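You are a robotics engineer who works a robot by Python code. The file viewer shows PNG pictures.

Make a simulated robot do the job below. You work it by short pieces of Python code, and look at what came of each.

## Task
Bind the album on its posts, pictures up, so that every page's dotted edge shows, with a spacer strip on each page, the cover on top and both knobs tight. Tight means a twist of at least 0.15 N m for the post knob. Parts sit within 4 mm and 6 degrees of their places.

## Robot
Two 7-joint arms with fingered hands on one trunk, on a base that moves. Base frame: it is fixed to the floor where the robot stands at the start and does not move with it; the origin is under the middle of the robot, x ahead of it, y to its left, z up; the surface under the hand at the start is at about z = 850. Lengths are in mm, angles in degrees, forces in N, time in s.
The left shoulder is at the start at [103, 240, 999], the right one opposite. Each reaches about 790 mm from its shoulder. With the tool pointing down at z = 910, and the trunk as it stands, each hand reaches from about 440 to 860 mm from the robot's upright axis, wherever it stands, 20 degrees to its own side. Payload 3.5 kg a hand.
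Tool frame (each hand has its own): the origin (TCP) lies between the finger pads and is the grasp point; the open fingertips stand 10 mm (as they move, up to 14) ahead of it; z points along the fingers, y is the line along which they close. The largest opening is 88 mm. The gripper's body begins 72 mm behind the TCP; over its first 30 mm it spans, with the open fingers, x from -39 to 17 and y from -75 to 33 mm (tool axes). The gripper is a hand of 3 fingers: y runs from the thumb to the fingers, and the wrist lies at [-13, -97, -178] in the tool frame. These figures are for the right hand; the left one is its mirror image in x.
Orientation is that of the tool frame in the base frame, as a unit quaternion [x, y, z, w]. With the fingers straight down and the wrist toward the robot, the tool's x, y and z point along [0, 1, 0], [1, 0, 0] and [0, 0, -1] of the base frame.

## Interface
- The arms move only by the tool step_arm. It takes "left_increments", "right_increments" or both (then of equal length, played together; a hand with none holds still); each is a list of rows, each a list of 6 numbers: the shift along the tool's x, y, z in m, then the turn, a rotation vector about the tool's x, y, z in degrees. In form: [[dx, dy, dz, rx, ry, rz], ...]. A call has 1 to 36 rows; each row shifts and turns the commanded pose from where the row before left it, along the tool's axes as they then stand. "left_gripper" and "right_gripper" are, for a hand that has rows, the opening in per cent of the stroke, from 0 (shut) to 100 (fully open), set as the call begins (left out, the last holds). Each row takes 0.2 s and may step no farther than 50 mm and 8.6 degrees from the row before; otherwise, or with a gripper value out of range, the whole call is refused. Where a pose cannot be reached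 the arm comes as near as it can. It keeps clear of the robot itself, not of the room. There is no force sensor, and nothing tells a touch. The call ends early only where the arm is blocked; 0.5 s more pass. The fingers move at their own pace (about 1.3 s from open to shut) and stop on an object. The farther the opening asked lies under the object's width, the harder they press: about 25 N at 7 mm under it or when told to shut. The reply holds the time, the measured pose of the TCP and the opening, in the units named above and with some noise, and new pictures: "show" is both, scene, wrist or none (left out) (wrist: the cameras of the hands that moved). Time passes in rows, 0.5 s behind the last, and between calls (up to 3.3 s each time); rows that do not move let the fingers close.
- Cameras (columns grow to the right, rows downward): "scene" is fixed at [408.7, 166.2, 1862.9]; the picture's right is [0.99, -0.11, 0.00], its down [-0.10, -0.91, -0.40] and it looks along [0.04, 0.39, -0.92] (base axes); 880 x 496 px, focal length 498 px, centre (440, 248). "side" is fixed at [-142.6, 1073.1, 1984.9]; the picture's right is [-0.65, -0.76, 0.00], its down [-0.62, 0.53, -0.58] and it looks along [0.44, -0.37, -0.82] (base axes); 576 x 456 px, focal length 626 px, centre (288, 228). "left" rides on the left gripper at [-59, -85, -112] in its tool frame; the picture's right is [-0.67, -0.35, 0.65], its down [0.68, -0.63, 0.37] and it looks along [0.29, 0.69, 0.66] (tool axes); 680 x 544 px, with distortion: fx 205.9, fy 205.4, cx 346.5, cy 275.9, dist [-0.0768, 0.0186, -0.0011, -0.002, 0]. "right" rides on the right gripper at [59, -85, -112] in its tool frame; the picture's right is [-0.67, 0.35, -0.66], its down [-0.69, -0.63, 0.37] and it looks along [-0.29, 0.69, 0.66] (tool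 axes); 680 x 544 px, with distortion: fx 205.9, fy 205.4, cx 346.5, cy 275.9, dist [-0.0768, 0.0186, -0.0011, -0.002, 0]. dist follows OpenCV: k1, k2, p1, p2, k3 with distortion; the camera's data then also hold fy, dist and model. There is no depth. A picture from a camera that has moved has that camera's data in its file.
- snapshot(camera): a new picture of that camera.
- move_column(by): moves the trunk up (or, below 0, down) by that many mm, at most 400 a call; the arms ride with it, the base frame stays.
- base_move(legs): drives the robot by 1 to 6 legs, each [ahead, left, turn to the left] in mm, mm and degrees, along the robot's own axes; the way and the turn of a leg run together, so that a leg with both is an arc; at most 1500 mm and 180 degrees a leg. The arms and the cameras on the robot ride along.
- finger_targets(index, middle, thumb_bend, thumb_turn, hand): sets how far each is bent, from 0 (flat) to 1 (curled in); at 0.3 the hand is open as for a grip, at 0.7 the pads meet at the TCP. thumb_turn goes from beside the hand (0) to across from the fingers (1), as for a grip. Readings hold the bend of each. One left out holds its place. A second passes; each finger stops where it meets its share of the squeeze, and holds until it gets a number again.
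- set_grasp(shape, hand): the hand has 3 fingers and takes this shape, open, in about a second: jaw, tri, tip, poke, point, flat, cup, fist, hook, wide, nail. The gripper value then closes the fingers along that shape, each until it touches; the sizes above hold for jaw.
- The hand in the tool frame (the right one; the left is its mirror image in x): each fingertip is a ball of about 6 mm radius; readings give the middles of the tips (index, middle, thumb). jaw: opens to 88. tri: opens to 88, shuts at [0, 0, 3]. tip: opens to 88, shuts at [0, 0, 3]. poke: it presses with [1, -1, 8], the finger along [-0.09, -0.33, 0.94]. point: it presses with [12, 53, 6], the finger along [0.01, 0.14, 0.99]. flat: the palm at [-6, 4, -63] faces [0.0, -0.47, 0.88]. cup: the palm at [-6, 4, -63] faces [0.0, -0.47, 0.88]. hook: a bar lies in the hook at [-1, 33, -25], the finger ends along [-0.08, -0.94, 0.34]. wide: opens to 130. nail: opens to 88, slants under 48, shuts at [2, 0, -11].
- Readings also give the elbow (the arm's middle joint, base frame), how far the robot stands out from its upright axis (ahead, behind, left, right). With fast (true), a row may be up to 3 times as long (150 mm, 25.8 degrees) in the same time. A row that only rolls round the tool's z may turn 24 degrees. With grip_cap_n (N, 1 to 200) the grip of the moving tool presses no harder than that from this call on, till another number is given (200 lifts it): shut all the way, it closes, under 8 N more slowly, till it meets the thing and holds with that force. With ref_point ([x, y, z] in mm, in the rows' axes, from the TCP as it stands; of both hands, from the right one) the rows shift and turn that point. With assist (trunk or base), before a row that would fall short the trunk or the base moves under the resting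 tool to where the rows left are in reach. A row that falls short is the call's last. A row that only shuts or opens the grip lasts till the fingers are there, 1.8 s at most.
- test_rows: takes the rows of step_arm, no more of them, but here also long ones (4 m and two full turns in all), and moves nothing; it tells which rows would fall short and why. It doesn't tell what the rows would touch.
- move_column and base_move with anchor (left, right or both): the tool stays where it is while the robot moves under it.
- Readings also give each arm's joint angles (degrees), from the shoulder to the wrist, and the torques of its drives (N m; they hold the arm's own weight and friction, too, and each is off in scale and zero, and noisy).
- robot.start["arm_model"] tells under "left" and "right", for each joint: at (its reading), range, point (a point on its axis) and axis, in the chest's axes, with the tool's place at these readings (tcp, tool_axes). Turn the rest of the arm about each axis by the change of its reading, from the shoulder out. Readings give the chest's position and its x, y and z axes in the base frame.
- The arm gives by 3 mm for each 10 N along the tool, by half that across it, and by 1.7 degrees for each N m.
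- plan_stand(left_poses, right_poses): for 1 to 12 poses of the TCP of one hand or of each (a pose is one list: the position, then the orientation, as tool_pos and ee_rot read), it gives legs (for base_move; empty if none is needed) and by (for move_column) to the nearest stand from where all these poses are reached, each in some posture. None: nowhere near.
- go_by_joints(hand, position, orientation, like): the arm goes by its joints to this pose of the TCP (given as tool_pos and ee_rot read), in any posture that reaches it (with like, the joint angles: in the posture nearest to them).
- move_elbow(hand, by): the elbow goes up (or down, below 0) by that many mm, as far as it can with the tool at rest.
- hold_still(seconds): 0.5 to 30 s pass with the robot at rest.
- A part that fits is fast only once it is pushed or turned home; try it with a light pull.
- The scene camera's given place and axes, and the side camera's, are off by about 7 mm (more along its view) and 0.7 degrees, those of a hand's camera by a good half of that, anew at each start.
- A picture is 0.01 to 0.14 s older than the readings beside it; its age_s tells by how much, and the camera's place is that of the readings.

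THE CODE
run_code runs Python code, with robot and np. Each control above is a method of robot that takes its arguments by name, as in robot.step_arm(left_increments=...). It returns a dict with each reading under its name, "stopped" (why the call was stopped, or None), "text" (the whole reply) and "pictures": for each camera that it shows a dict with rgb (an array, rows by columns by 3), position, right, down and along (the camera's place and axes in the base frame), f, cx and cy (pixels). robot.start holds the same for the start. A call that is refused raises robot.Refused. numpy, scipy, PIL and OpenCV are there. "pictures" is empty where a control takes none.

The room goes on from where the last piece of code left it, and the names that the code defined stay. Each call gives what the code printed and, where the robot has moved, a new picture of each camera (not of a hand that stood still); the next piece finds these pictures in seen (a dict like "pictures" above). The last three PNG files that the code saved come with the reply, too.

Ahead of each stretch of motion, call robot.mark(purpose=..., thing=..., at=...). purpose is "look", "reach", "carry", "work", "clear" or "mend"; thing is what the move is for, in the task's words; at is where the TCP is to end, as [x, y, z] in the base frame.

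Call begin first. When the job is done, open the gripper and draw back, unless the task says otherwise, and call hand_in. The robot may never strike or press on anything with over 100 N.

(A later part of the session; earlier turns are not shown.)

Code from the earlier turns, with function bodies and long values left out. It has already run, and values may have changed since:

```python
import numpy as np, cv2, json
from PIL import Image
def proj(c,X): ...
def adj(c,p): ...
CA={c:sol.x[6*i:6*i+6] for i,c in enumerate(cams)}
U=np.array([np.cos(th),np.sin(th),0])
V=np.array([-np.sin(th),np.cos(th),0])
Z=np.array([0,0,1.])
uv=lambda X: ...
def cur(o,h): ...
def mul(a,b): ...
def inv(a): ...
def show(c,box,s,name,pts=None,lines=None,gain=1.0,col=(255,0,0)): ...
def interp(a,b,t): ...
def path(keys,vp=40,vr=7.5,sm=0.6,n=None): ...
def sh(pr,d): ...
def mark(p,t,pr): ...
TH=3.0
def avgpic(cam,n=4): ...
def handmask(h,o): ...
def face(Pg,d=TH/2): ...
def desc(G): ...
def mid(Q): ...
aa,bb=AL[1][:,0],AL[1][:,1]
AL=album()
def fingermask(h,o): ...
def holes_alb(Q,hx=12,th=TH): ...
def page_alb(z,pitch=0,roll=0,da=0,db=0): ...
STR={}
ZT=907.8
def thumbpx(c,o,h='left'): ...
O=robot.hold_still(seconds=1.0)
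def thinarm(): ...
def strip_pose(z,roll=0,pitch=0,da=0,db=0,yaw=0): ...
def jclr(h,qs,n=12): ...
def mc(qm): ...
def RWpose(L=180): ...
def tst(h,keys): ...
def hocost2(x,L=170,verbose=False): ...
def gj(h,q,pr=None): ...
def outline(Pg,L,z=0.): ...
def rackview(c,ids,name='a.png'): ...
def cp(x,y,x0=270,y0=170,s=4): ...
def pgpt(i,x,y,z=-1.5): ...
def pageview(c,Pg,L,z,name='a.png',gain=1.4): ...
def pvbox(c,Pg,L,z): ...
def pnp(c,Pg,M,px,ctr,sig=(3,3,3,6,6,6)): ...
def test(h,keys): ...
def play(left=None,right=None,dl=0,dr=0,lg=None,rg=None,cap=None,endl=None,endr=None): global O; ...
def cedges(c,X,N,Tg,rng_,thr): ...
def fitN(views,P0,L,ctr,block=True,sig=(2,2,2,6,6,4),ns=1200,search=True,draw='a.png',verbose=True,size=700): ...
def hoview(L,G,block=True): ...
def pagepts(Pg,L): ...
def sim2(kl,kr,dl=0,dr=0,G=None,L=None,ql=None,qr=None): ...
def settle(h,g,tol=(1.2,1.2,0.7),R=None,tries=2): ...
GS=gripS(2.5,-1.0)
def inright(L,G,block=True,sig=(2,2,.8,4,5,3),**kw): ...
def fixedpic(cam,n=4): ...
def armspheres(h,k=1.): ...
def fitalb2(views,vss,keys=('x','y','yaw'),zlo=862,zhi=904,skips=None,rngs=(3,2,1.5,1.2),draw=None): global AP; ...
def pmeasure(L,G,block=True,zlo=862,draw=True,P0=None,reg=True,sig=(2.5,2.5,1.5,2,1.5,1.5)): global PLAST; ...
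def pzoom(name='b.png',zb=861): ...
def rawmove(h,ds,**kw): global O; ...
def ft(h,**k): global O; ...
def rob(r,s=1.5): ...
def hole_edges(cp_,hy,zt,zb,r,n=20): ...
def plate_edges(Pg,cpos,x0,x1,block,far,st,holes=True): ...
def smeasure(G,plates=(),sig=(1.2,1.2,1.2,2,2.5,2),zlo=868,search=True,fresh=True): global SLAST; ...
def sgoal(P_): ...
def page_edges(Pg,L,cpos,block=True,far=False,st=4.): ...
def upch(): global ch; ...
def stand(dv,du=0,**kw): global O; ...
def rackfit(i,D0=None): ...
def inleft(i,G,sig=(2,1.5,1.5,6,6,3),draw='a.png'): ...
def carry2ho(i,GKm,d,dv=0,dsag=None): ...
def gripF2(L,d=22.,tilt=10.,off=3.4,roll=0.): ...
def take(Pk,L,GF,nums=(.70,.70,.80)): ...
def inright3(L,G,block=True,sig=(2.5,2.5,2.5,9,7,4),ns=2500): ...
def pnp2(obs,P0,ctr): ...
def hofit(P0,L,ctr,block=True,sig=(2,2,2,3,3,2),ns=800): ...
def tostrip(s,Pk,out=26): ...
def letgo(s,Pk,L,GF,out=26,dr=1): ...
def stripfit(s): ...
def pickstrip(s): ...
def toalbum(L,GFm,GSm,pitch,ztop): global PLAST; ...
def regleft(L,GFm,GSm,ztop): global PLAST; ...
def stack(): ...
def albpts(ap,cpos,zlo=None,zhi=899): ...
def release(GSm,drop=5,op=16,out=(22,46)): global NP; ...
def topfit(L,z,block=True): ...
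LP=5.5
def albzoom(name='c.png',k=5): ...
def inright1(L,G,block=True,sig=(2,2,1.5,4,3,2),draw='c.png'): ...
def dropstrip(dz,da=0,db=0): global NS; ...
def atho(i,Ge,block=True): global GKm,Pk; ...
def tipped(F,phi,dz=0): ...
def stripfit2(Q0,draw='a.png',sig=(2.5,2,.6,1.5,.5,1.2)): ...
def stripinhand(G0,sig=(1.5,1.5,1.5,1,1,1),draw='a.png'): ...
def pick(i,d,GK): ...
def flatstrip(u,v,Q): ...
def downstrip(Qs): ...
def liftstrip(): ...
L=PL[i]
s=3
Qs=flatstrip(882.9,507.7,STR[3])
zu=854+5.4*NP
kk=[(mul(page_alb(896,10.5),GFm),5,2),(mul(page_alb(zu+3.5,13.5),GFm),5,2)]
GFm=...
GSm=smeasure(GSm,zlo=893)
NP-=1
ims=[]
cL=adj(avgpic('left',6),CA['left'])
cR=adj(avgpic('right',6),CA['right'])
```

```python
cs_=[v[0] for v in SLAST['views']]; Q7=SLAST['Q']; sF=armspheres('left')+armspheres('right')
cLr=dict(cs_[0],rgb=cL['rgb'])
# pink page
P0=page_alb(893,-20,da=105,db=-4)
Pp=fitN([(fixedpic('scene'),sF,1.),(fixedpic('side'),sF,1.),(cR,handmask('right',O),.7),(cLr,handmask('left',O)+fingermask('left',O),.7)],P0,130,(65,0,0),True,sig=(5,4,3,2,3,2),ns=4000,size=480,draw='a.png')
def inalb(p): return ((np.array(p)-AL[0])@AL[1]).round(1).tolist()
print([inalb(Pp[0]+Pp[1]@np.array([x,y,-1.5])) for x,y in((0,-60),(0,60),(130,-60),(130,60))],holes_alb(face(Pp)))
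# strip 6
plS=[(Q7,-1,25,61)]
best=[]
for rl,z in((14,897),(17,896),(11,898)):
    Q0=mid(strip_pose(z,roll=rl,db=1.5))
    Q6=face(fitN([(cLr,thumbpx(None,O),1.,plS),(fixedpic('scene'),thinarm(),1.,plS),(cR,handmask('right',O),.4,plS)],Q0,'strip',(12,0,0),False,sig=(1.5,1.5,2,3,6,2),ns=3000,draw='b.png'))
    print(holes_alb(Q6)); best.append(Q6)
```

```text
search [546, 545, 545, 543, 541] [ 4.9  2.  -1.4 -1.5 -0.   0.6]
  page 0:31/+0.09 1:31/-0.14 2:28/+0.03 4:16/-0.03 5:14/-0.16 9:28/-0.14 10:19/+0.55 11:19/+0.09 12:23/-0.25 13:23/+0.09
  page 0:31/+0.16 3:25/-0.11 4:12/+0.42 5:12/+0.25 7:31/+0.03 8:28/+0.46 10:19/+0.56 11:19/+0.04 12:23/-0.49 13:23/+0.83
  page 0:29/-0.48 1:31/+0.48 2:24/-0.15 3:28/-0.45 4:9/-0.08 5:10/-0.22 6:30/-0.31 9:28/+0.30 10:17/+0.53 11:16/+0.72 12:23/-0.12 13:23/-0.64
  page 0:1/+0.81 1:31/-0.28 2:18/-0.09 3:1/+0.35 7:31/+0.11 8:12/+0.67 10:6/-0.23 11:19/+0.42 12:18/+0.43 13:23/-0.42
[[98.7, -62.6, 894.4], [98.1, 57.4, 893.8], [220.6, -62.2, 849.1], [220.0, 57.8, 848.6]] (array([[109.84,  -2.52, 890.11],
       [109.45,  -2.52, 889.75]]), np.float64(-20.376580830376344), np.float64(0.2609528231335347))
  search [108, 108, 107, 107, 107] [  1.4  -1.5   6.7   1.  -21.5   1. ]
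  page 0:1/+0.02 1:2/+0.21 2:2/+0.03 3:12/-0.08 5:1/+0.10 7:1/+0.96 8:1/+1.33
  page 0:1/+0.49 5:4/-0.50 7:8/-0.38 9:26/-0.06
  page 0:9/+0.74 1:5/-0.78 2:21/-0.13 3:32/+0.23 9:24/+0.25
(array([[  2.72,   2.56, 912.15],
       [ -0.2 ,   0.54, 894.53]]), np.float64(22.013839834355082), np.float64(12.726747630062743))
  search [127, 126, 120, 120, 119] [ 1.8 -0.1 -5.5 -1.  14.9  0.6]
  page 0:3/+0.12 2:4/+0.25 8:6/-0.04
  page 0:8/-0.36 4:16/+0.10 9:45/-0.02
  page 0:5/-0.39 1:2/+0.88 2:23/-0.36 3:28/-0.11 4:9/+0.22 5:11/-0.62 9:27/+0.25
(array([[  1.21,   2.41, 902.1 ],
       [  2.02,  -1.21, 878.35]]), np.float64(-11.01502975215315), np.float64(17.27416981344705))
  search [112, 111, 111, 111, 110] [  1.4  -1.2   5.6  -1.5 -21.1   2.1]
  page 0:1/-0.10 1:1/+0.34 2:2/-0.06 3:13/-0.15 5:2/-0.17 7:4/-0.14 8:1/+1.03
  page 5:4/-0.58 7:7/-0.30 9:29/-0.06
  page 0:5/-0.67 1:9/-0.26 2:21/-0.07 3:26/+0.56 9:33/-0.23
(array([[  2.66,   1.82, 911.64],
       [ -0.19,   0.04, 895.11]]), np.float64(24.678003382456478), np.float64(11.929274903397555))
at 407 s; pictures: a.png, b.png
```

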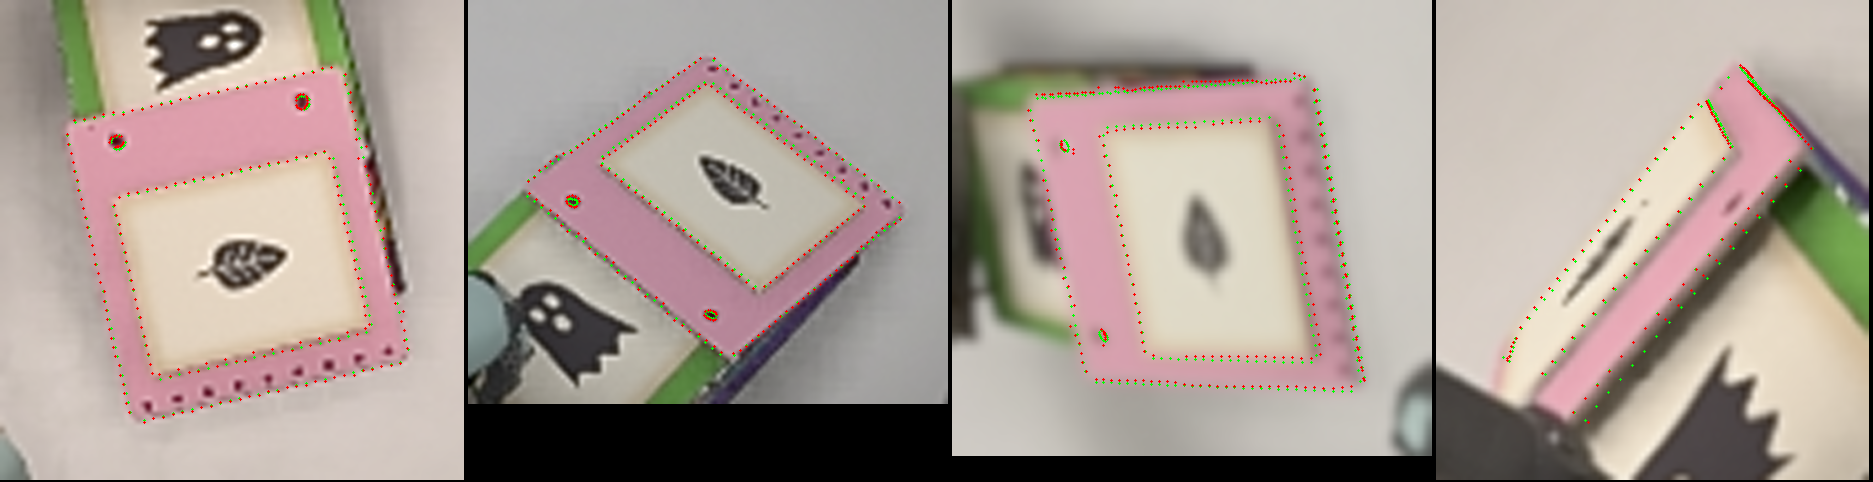

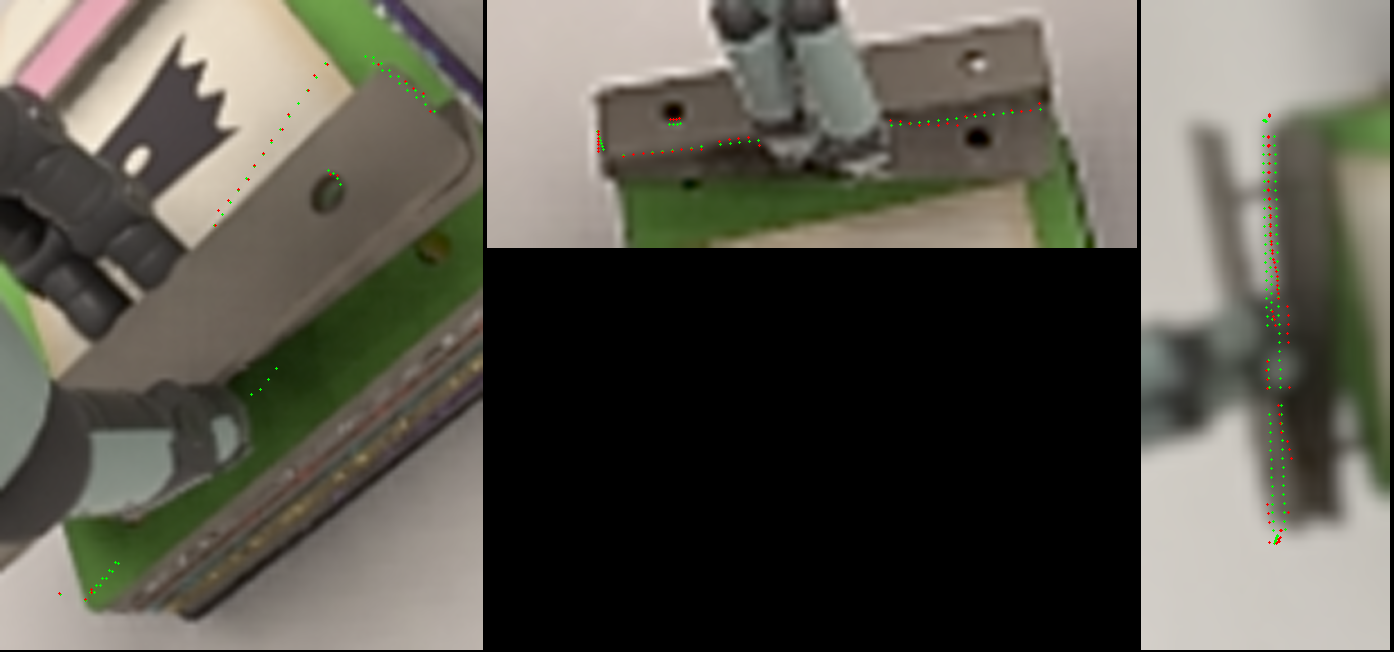

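```python
import inspect
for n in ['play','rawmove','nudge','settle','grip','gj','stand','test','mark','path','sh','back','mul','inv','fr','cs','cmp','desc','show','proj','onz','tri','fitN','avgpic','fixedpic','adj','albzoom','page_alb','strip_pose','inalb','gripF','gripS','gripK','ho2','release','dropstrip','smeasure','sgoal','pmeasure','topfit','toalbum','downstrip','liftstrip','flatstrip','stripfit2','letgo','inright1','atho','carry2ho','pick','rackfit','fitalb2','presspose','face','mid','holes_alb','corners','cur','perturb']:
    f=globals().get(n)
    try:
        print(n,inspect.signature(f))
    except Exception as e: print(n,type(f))
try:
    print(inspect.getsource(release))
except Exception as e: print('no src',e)
print(desc(cur('left')) if True else '')
print(desc(cur('right')))
```

```text
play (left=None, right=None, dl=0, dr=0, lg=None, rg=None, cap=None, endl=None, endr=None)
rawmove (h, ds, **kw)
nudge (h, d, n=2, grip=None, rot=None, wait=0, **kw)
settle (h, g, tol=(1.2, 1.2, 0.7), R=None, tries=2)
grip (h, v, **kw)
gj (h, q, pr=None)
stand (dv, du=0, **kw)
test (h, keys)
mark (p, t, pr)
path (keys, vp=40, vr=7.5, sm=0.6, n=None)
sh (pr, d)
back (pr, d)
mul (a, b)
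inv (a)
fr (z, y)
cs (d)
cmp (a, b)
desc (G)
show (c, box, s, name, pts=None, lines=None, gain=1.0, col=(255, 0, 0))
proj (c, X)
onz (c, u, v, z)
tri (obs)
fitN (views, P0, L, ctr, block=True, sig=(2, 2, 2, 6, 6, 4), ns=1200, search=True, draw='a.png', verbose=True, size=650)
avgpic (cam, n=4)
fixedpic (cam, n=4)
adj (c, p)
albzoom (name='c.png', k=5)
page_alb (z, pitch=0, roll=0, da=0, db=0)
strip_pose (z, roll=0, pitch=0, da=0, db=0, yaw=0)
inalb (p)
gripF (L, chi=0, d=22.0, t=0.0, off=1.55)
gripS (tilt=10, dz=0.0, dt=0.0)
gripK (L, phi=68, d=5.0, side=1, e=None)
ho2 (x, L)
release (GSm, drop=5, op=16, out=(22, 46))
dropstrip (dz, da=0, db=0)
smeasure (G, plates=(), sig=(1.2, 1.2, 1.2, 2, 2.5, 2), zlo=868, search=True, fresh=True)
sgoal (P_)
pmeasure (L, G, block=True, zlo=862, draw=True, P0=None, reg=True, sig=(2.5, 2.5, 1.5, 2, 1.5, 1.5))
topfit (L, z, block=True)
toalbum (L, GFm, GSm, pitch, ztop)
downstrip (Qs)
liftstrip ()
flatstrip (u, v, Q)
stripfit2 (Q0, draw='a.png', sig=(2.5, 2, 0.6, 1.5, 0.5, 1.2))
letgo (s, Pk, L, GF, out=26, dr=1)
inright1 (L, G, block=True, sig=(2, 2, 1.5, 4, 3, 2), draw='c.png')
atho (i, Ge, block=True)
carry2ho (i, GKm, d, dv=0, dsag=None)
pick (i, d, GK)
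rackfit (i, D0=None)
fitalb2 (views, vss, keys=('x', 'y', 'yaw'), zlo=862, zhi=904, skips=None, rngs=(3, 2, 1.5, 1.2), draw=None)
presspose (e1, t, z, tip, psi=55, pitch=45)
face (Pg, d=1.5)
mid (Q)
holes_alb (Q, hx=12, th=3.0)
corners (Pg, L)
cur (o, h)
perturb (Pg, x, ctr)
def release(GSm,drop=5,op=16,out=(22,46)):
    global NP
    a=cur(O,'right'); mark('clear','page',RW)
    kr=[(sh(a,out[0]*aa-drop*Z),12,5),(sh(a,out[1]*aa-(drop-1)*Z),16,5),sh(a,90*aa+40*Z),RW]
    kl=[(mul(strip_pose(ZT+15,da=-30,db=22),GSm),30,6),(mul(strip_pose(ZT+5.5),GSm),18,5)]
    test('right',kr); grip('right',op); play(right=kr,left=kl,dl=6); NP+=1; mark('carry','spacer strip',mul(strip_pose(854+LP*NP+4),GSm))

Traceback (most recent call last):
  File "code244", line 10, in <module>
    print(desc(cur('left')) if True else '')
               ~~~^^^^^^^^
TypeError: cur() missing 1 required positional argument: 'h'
at 407 s; pictures: none, as the robot has not moved
```

```python
albzoom('c.png',6)
c=avgpic('left',4); Image.fromarray(np.clip(cv2.resize(c['rgb'],None,fx=2,fy=2,interpolation=cv2.INTER_CUBIC),0,255).astype(np.uint8)).save('a.png')
c=avgpic('right',4); Image.fromarray(np.clip(cv2.resize(c['rgb'],None,fx=2,fy=2,interpolation=cv2.INTER_CUBIC),0,255).astype(np.uint8)).save('b.png')
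print(inalb(cur(O,'left')[0]),inalb(cur(O,'right')[0]),(AL[1].T@cur(O,'right')[1]).round(2),(AL[1].T@cur(O,'left')[1]).round(2))
print(AL, ZT, TH, LP)
```

```text
[-0.7, -0.9, 915.3] [472.3, 64.7, 1023.2] [[-0.35 -0.2  -0.91]
 [ 0.8   0.44 -0.4 ]
 [ 0.48 -0.88  0.  ]] [[-0.02  1.    0.02]
 [ 1.    0.02  0.03]
 [ 0.03  0.02 -1.  ]]
(array([258.32, 849.14,   0.  ]), array([[ 0.13,  0.99,  0.  ],
       [-0.99,  0.13, -0.  ],
       [-0.  ,  0.  ,  1.  ]])) 907.8 3.0 5.5
at 407 s; pictures: c.png, a.png, b.png
```

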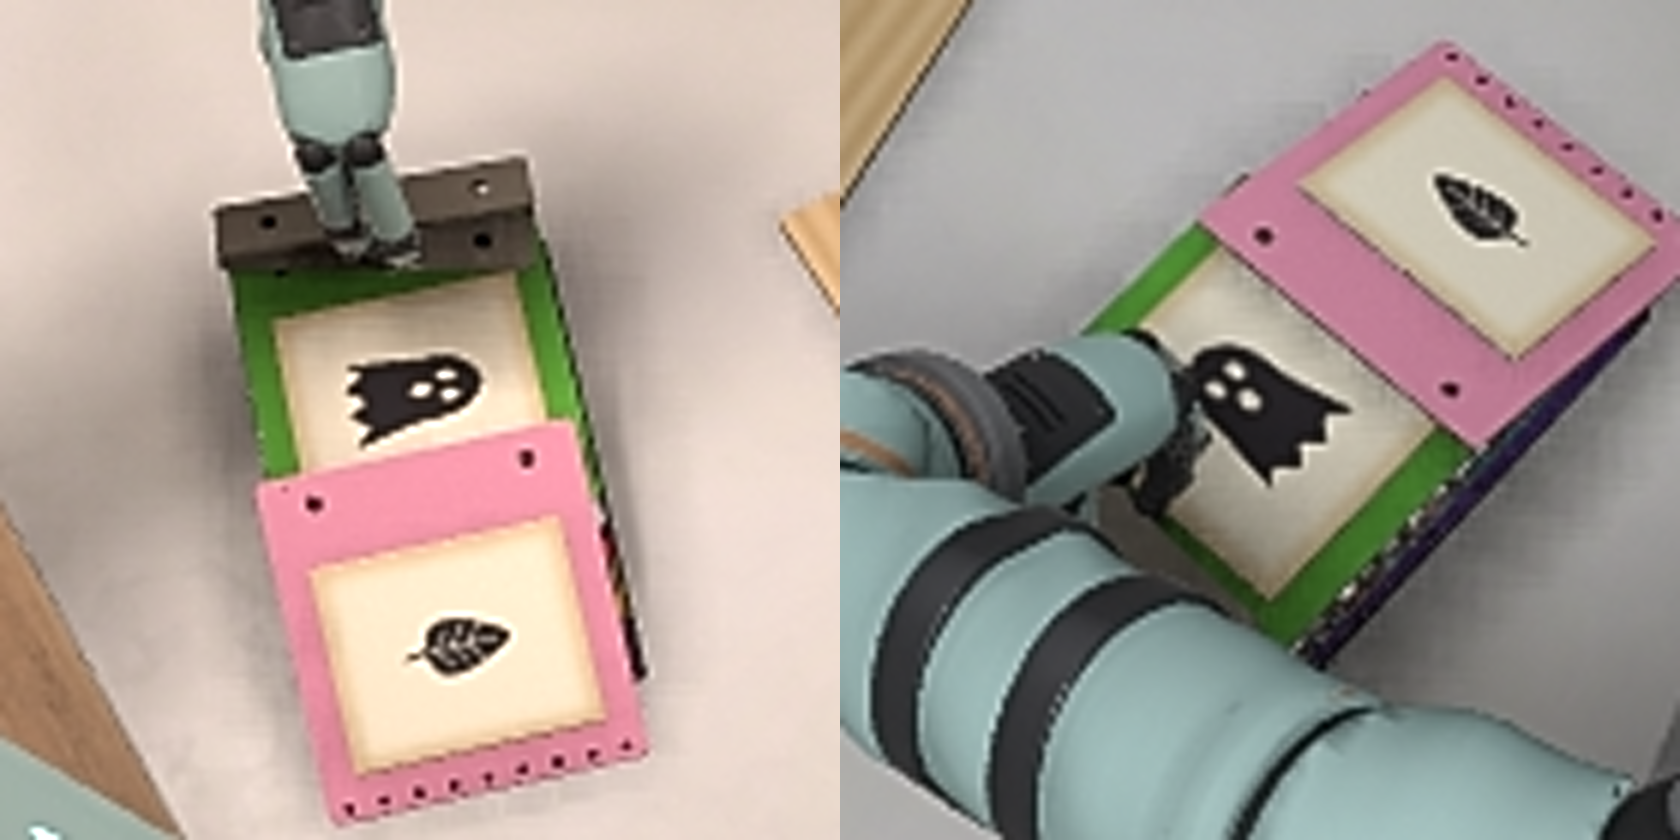

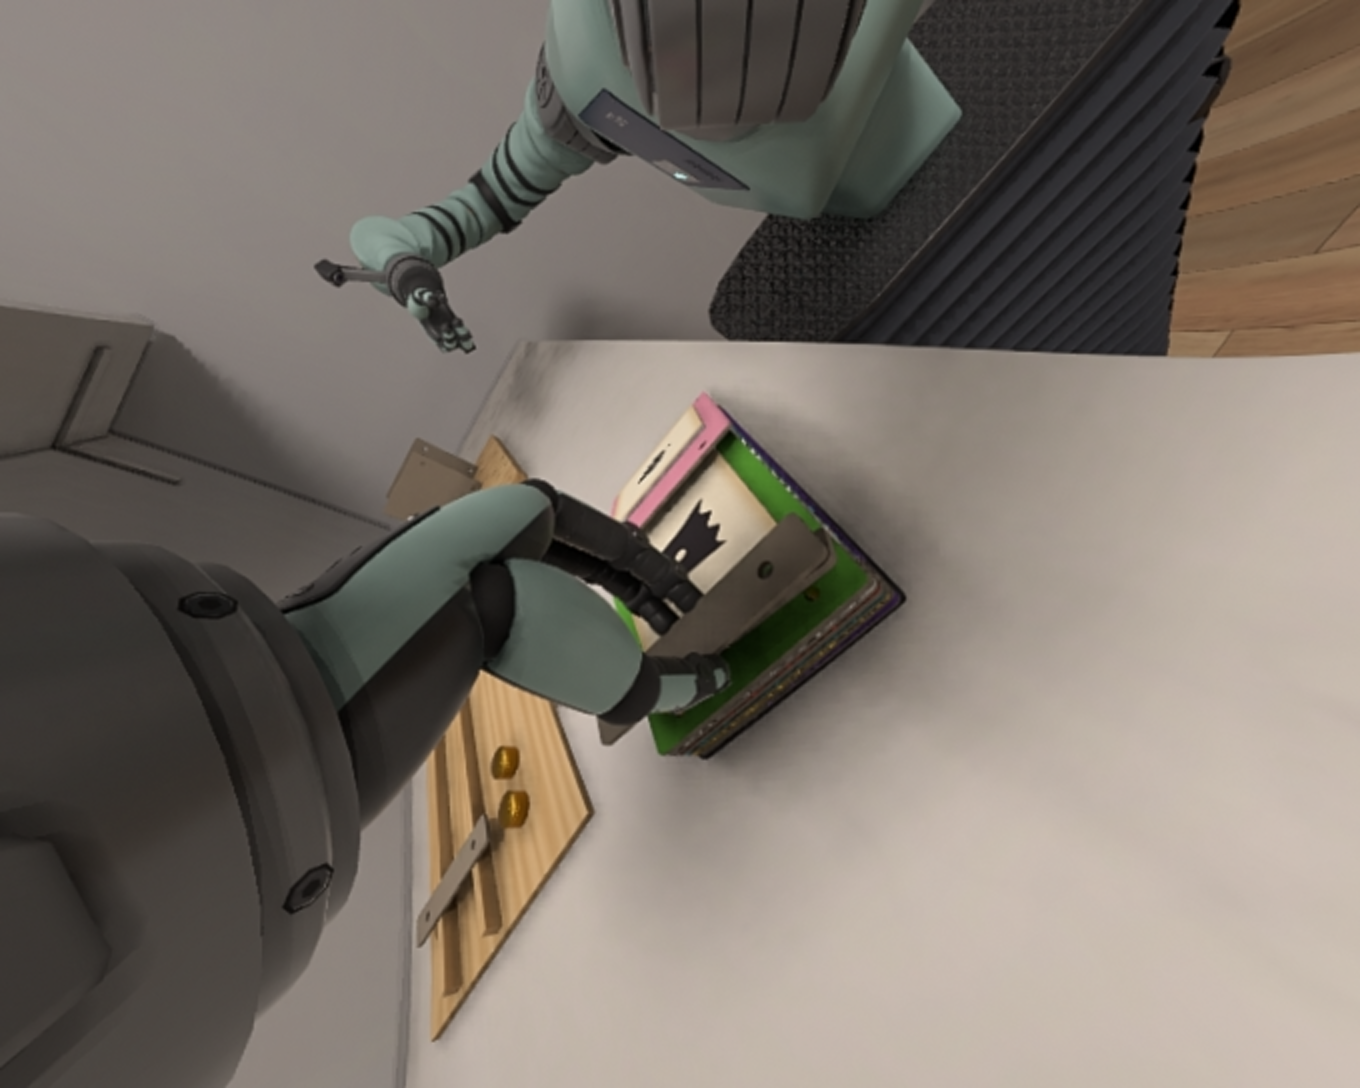

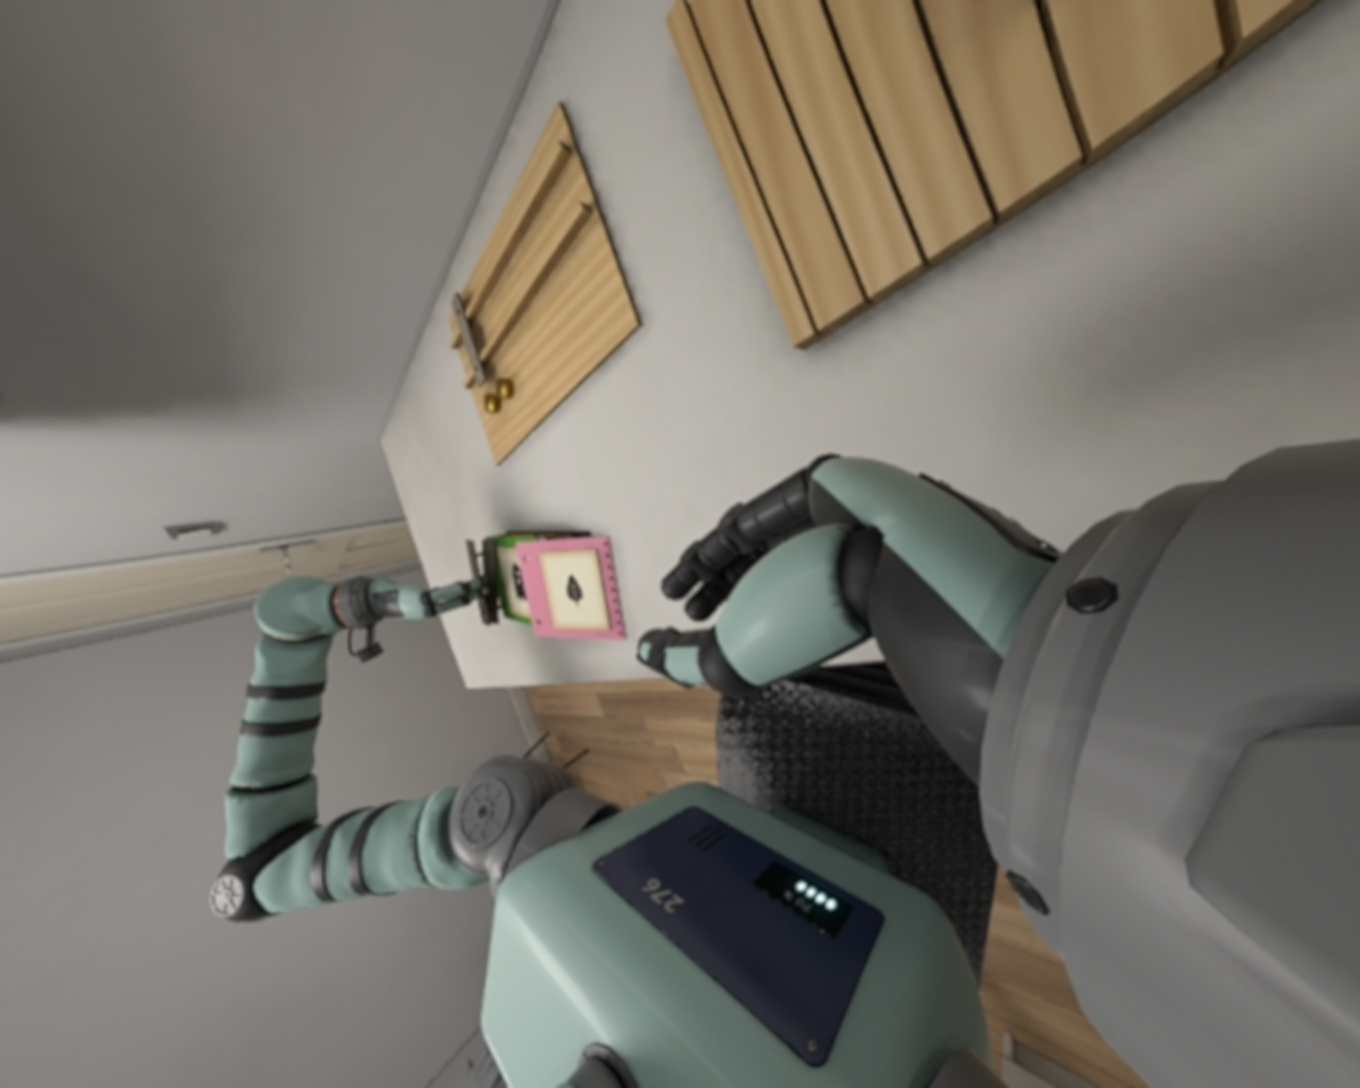

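```python
a=cur(O,'left'); g=sh(a,28*Z+105*bb-12*aa)
mark('mend','spacer strip',g)
ks=[(sh(a,18*Z),10,5),(g,30,5)]
if test('left',ks): play(left=ks)
print(O['left_fingertips'])
cL=adj(avgpic('left',5),CA['left']); 
ctr=proj(cL,np.array([AL[0]+890*Z]))[0]; print(ctr)
x0,y0=np.round(ctr).astype(int)-100
show(cL,(x0,y0,x0+200,y0+200),6,'a.png',gain=1.6)
albzoom('c.png',6)
```

```text
left every row is in reach
t=408.8 left rows 7/7 err [-2.5  1.  -0.2] [ 0.  -0.2  0.1] open 17.0 q [55, 120, -41, 92, -57, 102, 56]
[[-4.6, 13.8, 3.3], [10.2, 15.2, 2.3], [0.0, -16.7, 2.9]]
[467.6 240.5]
at 409 s; pictures: scene, left, side, a.png, c.png
```

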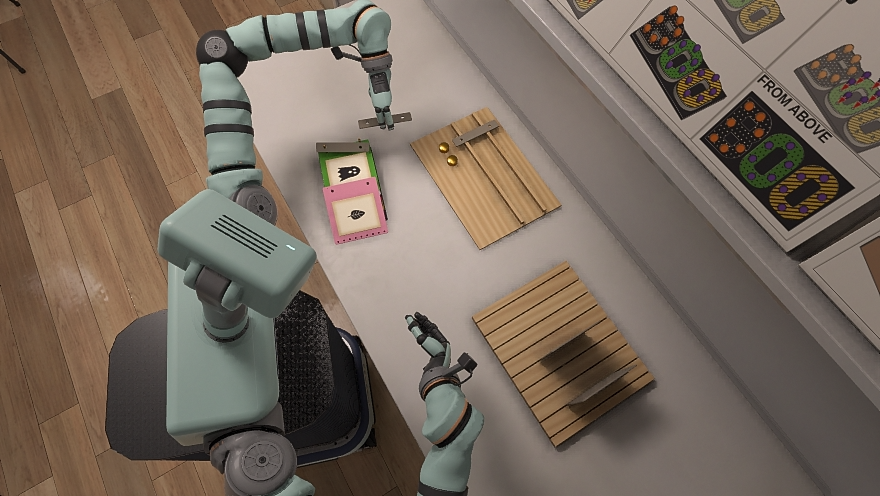

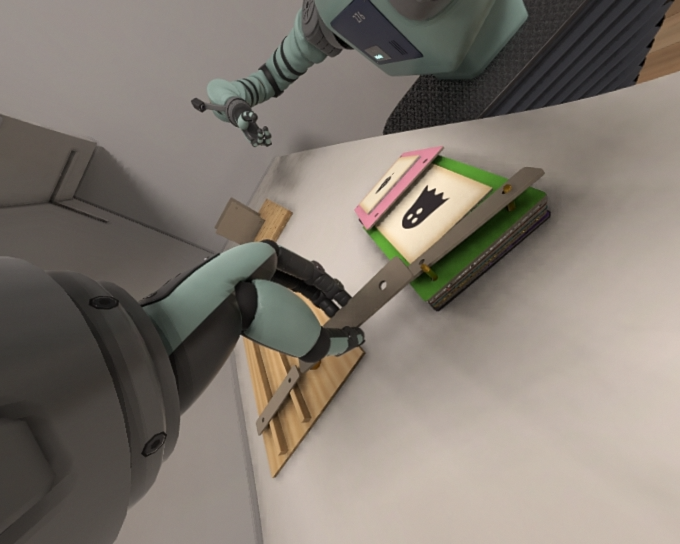

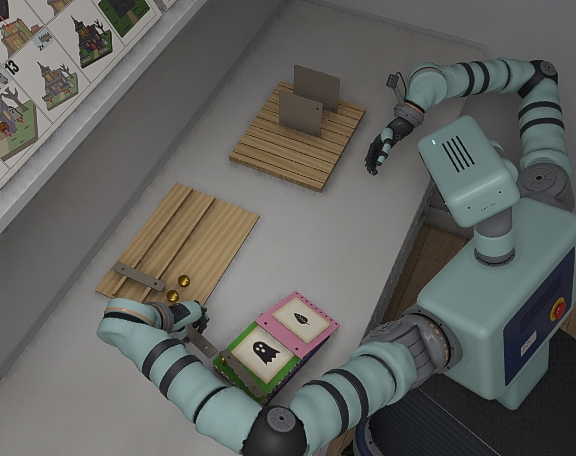

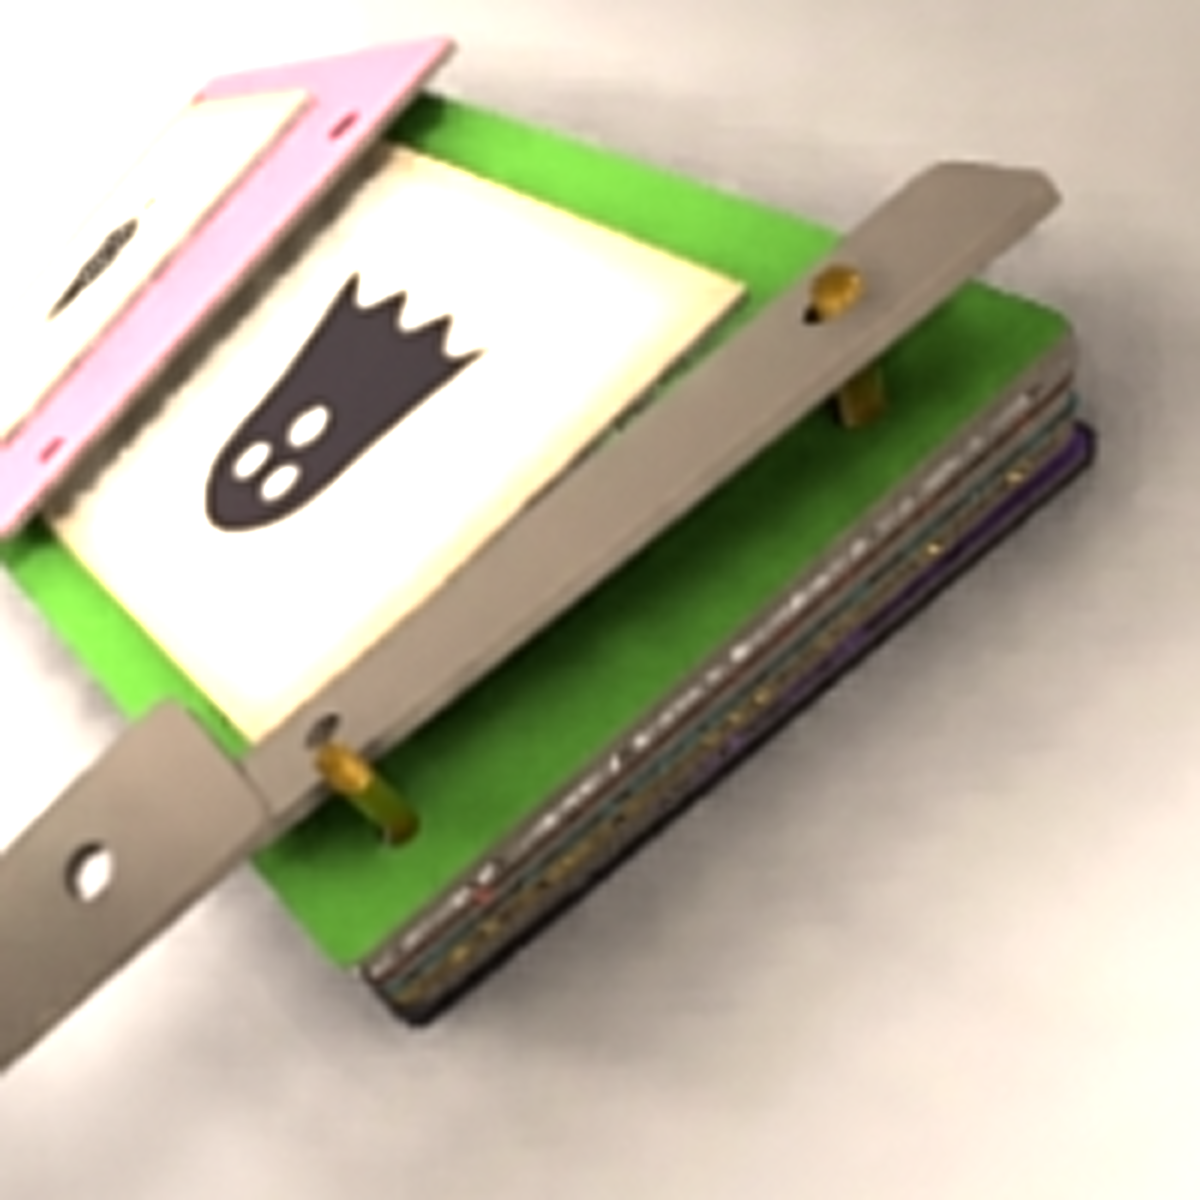

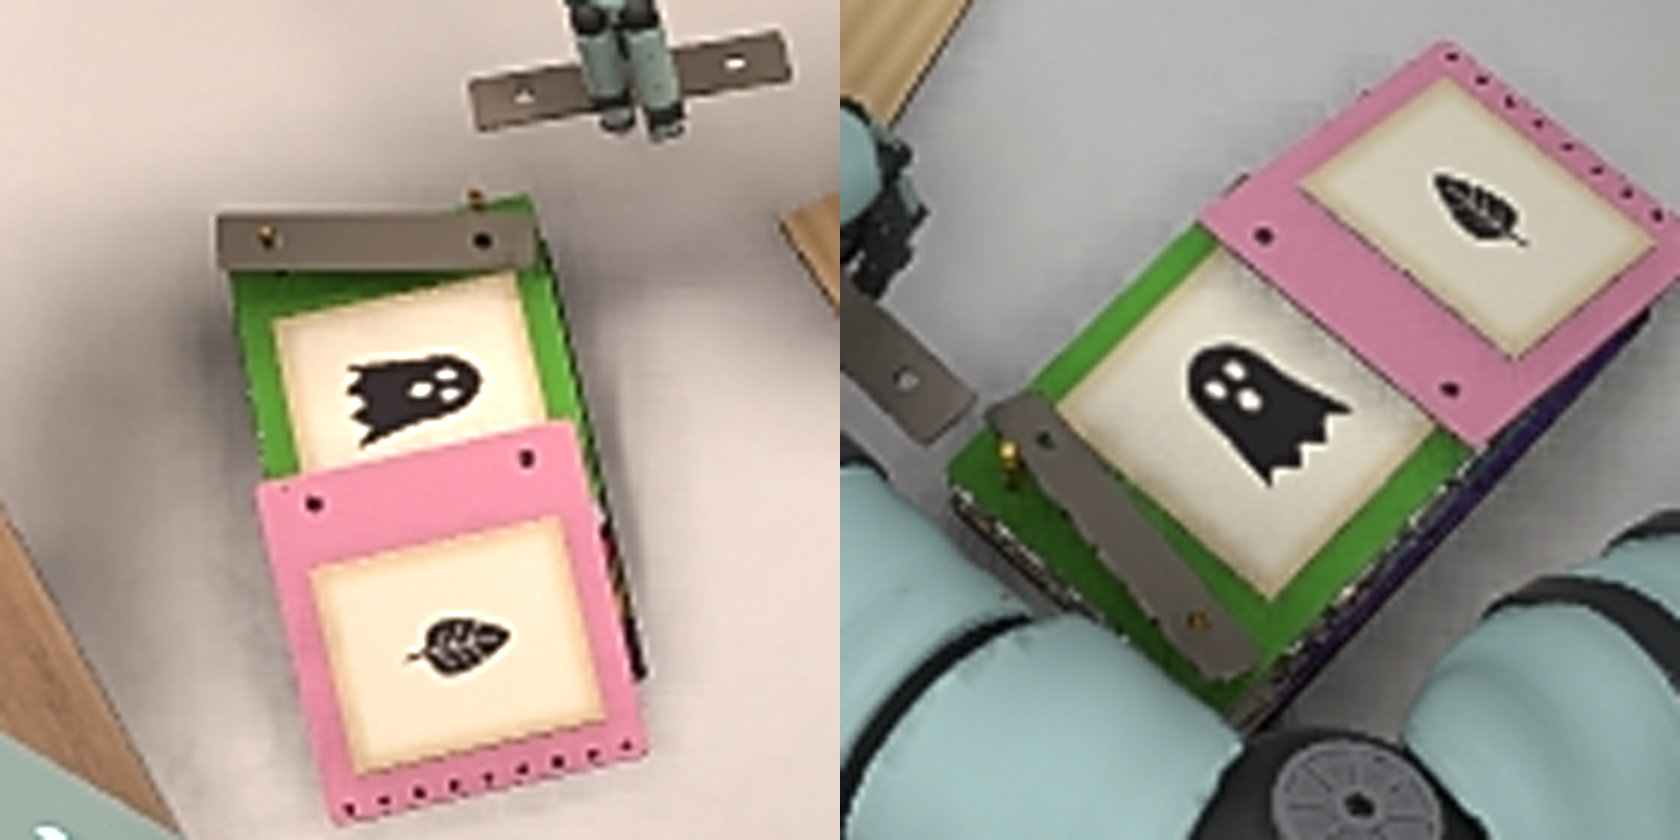

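```python
for k in range(len(STR)) if isinstance(STR,list) else STR: 
    Q=STR[k]; print(k,uv(Q[0]+12*Q[1][:,0]).round(1),uv(Q[1][:,0]).round(2),uv(Q[1][:,1]).round(2))
print(s, desc(GS), desc(GSm)); print(uv(Qs[0]+12*Qs[1][:,0]))
Gh=stripinhand(GSm,sig=(1,1.5,1,3,2,3),draw='a.png')
# strip 6
cL=adj(avgpic('left',5),CA['left']); Q7=mul(cur(O,'left'),inv(Gh)); plS=[(Q7,-1,25,61),(face(Pp),-1,131,61)]
sF=armspheres('left')+armspheres('right')
Q60=strip_pose(896,roll=10,da=9,yaw=-13)
views=[(cL,handmask('left',O)+fingermask('left',O),1.,plS)]+[(fixedpic(k),sF,1.,plS) for k in('scene','side')]
Q6=face(fitN(views,mid(Q60),'strip',(12,0,0),False,sig=(3,2,4,5,8,4),ns=1500,draw='b.png')); print(holes_alb(Q6))
```

```text
1 [883.7 589.3 871.5] [-0.02 -1.   -0.  ] [ 1.   -0.02 -0.  ]
2 [885.2 546.8 871.6] [-0.02 -1.   -0.  ] [ 1.   -0.02 -0.  ]
3 [882.  509.5 871.5] [-0.02 -1.    0.  ] [ 1.   -0.02 -0.  ]
4 [881.1 469.5 871.5] [-0.02 -1.    0.  ] [ 1.   -0.02 -0.  ]
5 [881.8 424.8 871.5] [-0.02 -1.    0.  ] [ 1.   -0.02  0.  ]
6 [879.5 389.7 871.6] [-0.02 -1.    0.  ] [ 1.   -0.02 -0.  ]
7 [878.8 349.8 871.4] [-0.02 -1.    0.  ] [ 1.   -0.02 -0.  ]
8 [878.  309.5 871.3] [-0.03 -1.   -0.  ] [ 1.   -0.03 -0.  ]
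3 pos [12.  -2.1  0.4] z_tool [ 0.    0.04 -1.  ] y_tool [1. 0. 0.] pos [11.7 -2.3  1.7] z_tool [ 0.02  0.06 -1.  ] y_tool [1.   0.04 0.02]
[882.9 507.7 871.5]
  search [87, 87, 87, 86, 86] [ 0.4  2.2 -0.5  1.3 -2.   1. ]
  page 1:9/-0.09 2:19/-0.11 3:29/+0.08 5:14/-0.03 7:9/+0.36 8:19/+0.22
pos [10.7 -4.2  2.5] z_tool [-0.02  0.03 -1.  ] y_tool [ 1.    0.03 -0.02] [[24.5, -8.3, -1.2], [25.5, 6.5, 0.2], [-6.1, -4.6, -0.1]]
  search [285, 277, 276, 276, 276] [-2.9 -2.2 -0.   2.5 20.2  4.3]
  page 1:6/-0.23 2:16/+0.46 3:43/+0.02 4:7/+0.07 5:3/+0.71 8:35/-0.20
  page 0:9/+0.19 1:9/+0.04 2:45/+0.16 4:16/-0.07 5:16/-0.28 9:43/+0.11
  page 0:9/+0.02 3:41/+0.24 4:10/-0.07 8:19/+0.36
(array([[ -1.6 ,   0.06, 901.13],
       [ 11.2 ,  -1.52, 891.82]]), np.float64(-21.09627125381523), np.float64(6.677991820470762))
at 409 s; pictures: a.png, b.png
```

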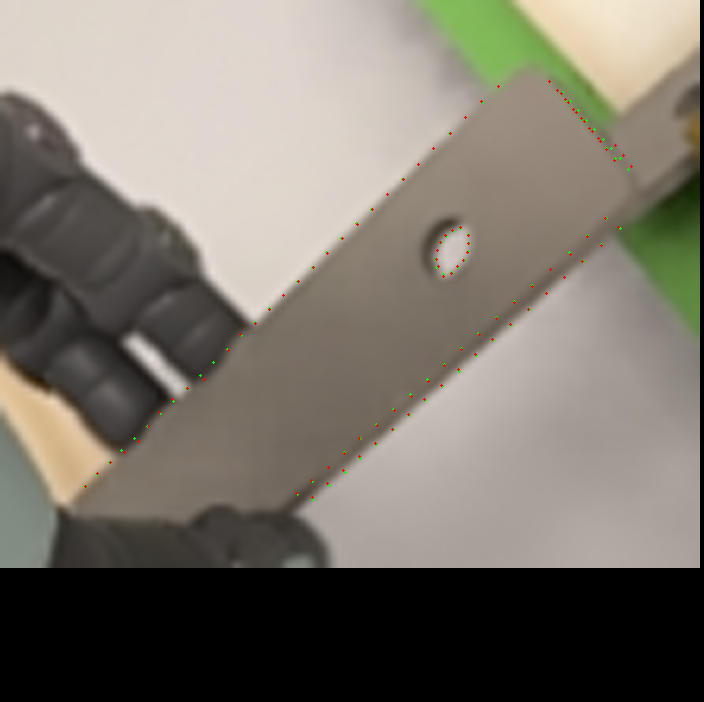

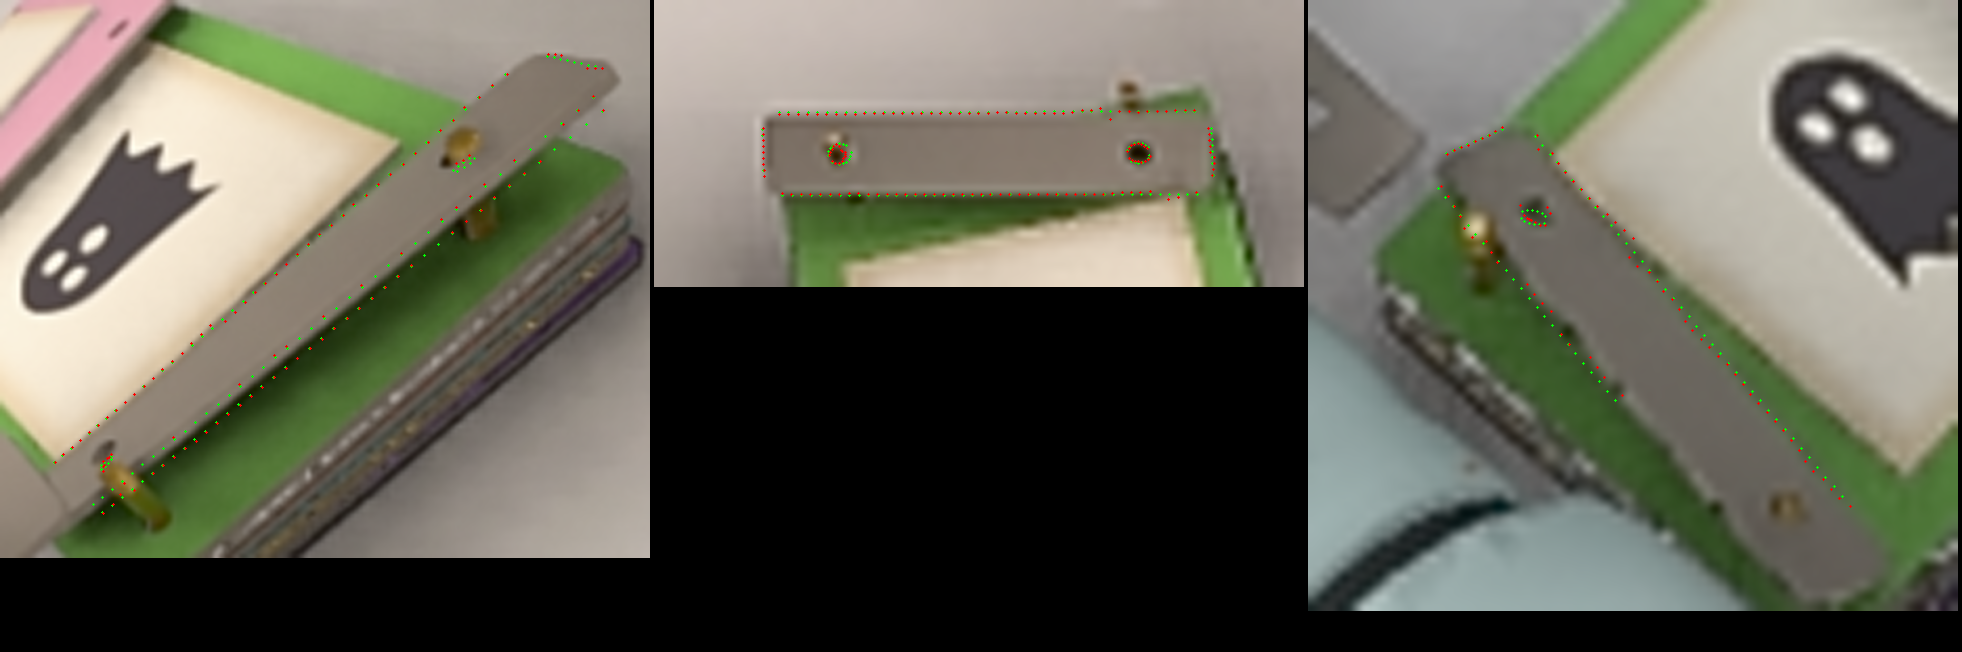

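```python
Gh2=interp(GSm,Gh,.4); print(desc(Gh2))
Qt=flatstrip(883,506,STR[3]); gt=mul(Qt,Gh2); print(uv(gt[0]))
a=cur(O,'left'); ks=[(sh(gt,48*Z-30*U+14*V),36,6.5),(sh(gt,22*Z),22,5),(sh(gt,6*Z),12,5)]
p=path([a]+ks); print([uv(x[0]).round().tolist() for x in p]); 
mark('mend','spacer strip',gt)
if test('left',ks+[gt]): play(left=ks)
Q=stripfit2(mul(cur(O,'left'),inv(Gh2)),sig=(1.5,1.5,1,2,1.5,2)); print(uv(Q[1][:,0]).round(3),uv(Q[1][:,1]).round(3),uv(cur(O,'left')[0]))
```

```text
pos [11.3 -3.1  2. ] z_tool [ 0.    0.05 -1.  ] y_tool [1.   0.04 0.  ]
[879.94 506.77 873.5 ]
[[694.0, 642.0, 943.0], [707.0, 632.0, 941.0], [733.0, 612.0, 938.0], [761.0, 590.0, 934.0], [790.0, 568.0, 930.0], [818.0, 546.0, 926.0], [844.0, 526.0, 921.0], [863.0, 515.0, 910.0], [876.0, 509.0, 896.0], [880.0, 507.0, 885.0], [880.0, 507.0, 879.0]]
left every row is in reach
t=411.1 left rows 10/10 err [ 1.9 -1.1  1.3] [-0.1  0.3  0.1] open 16.0 q [84, 71, -44, 57, -98, 101, 84]
  search [151, 150, 150, 148, 148] [ 0.1 -0.6 -0.5 -1.   0.2  0.9]
  page 1:9/-0.42 2:20/-0.08 3:31/+0.03 5:13/+0.05 7:9/+0.10 8:16/+0.01
  page 0:7/+0.10 2:20/+0.20 4:3/+0.66 5:14/+0.21 7:9/-0.52 9:26/+0.23
  page 3:16/-0.16 5:16/+0.32 7:9/-0.43 8:12/+0.75
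 strip [884.4 505.  879.1] (array([-0.02, -0.68,  0.07]), array([ 0.29, -0.8 ,  1.04]))
[-0.01 -1.    0.01] [ 1.   -0.01  0.01] [881.84 505.7  880.8 ]
at 411 s; pictures: scene, left, side, a.png
```

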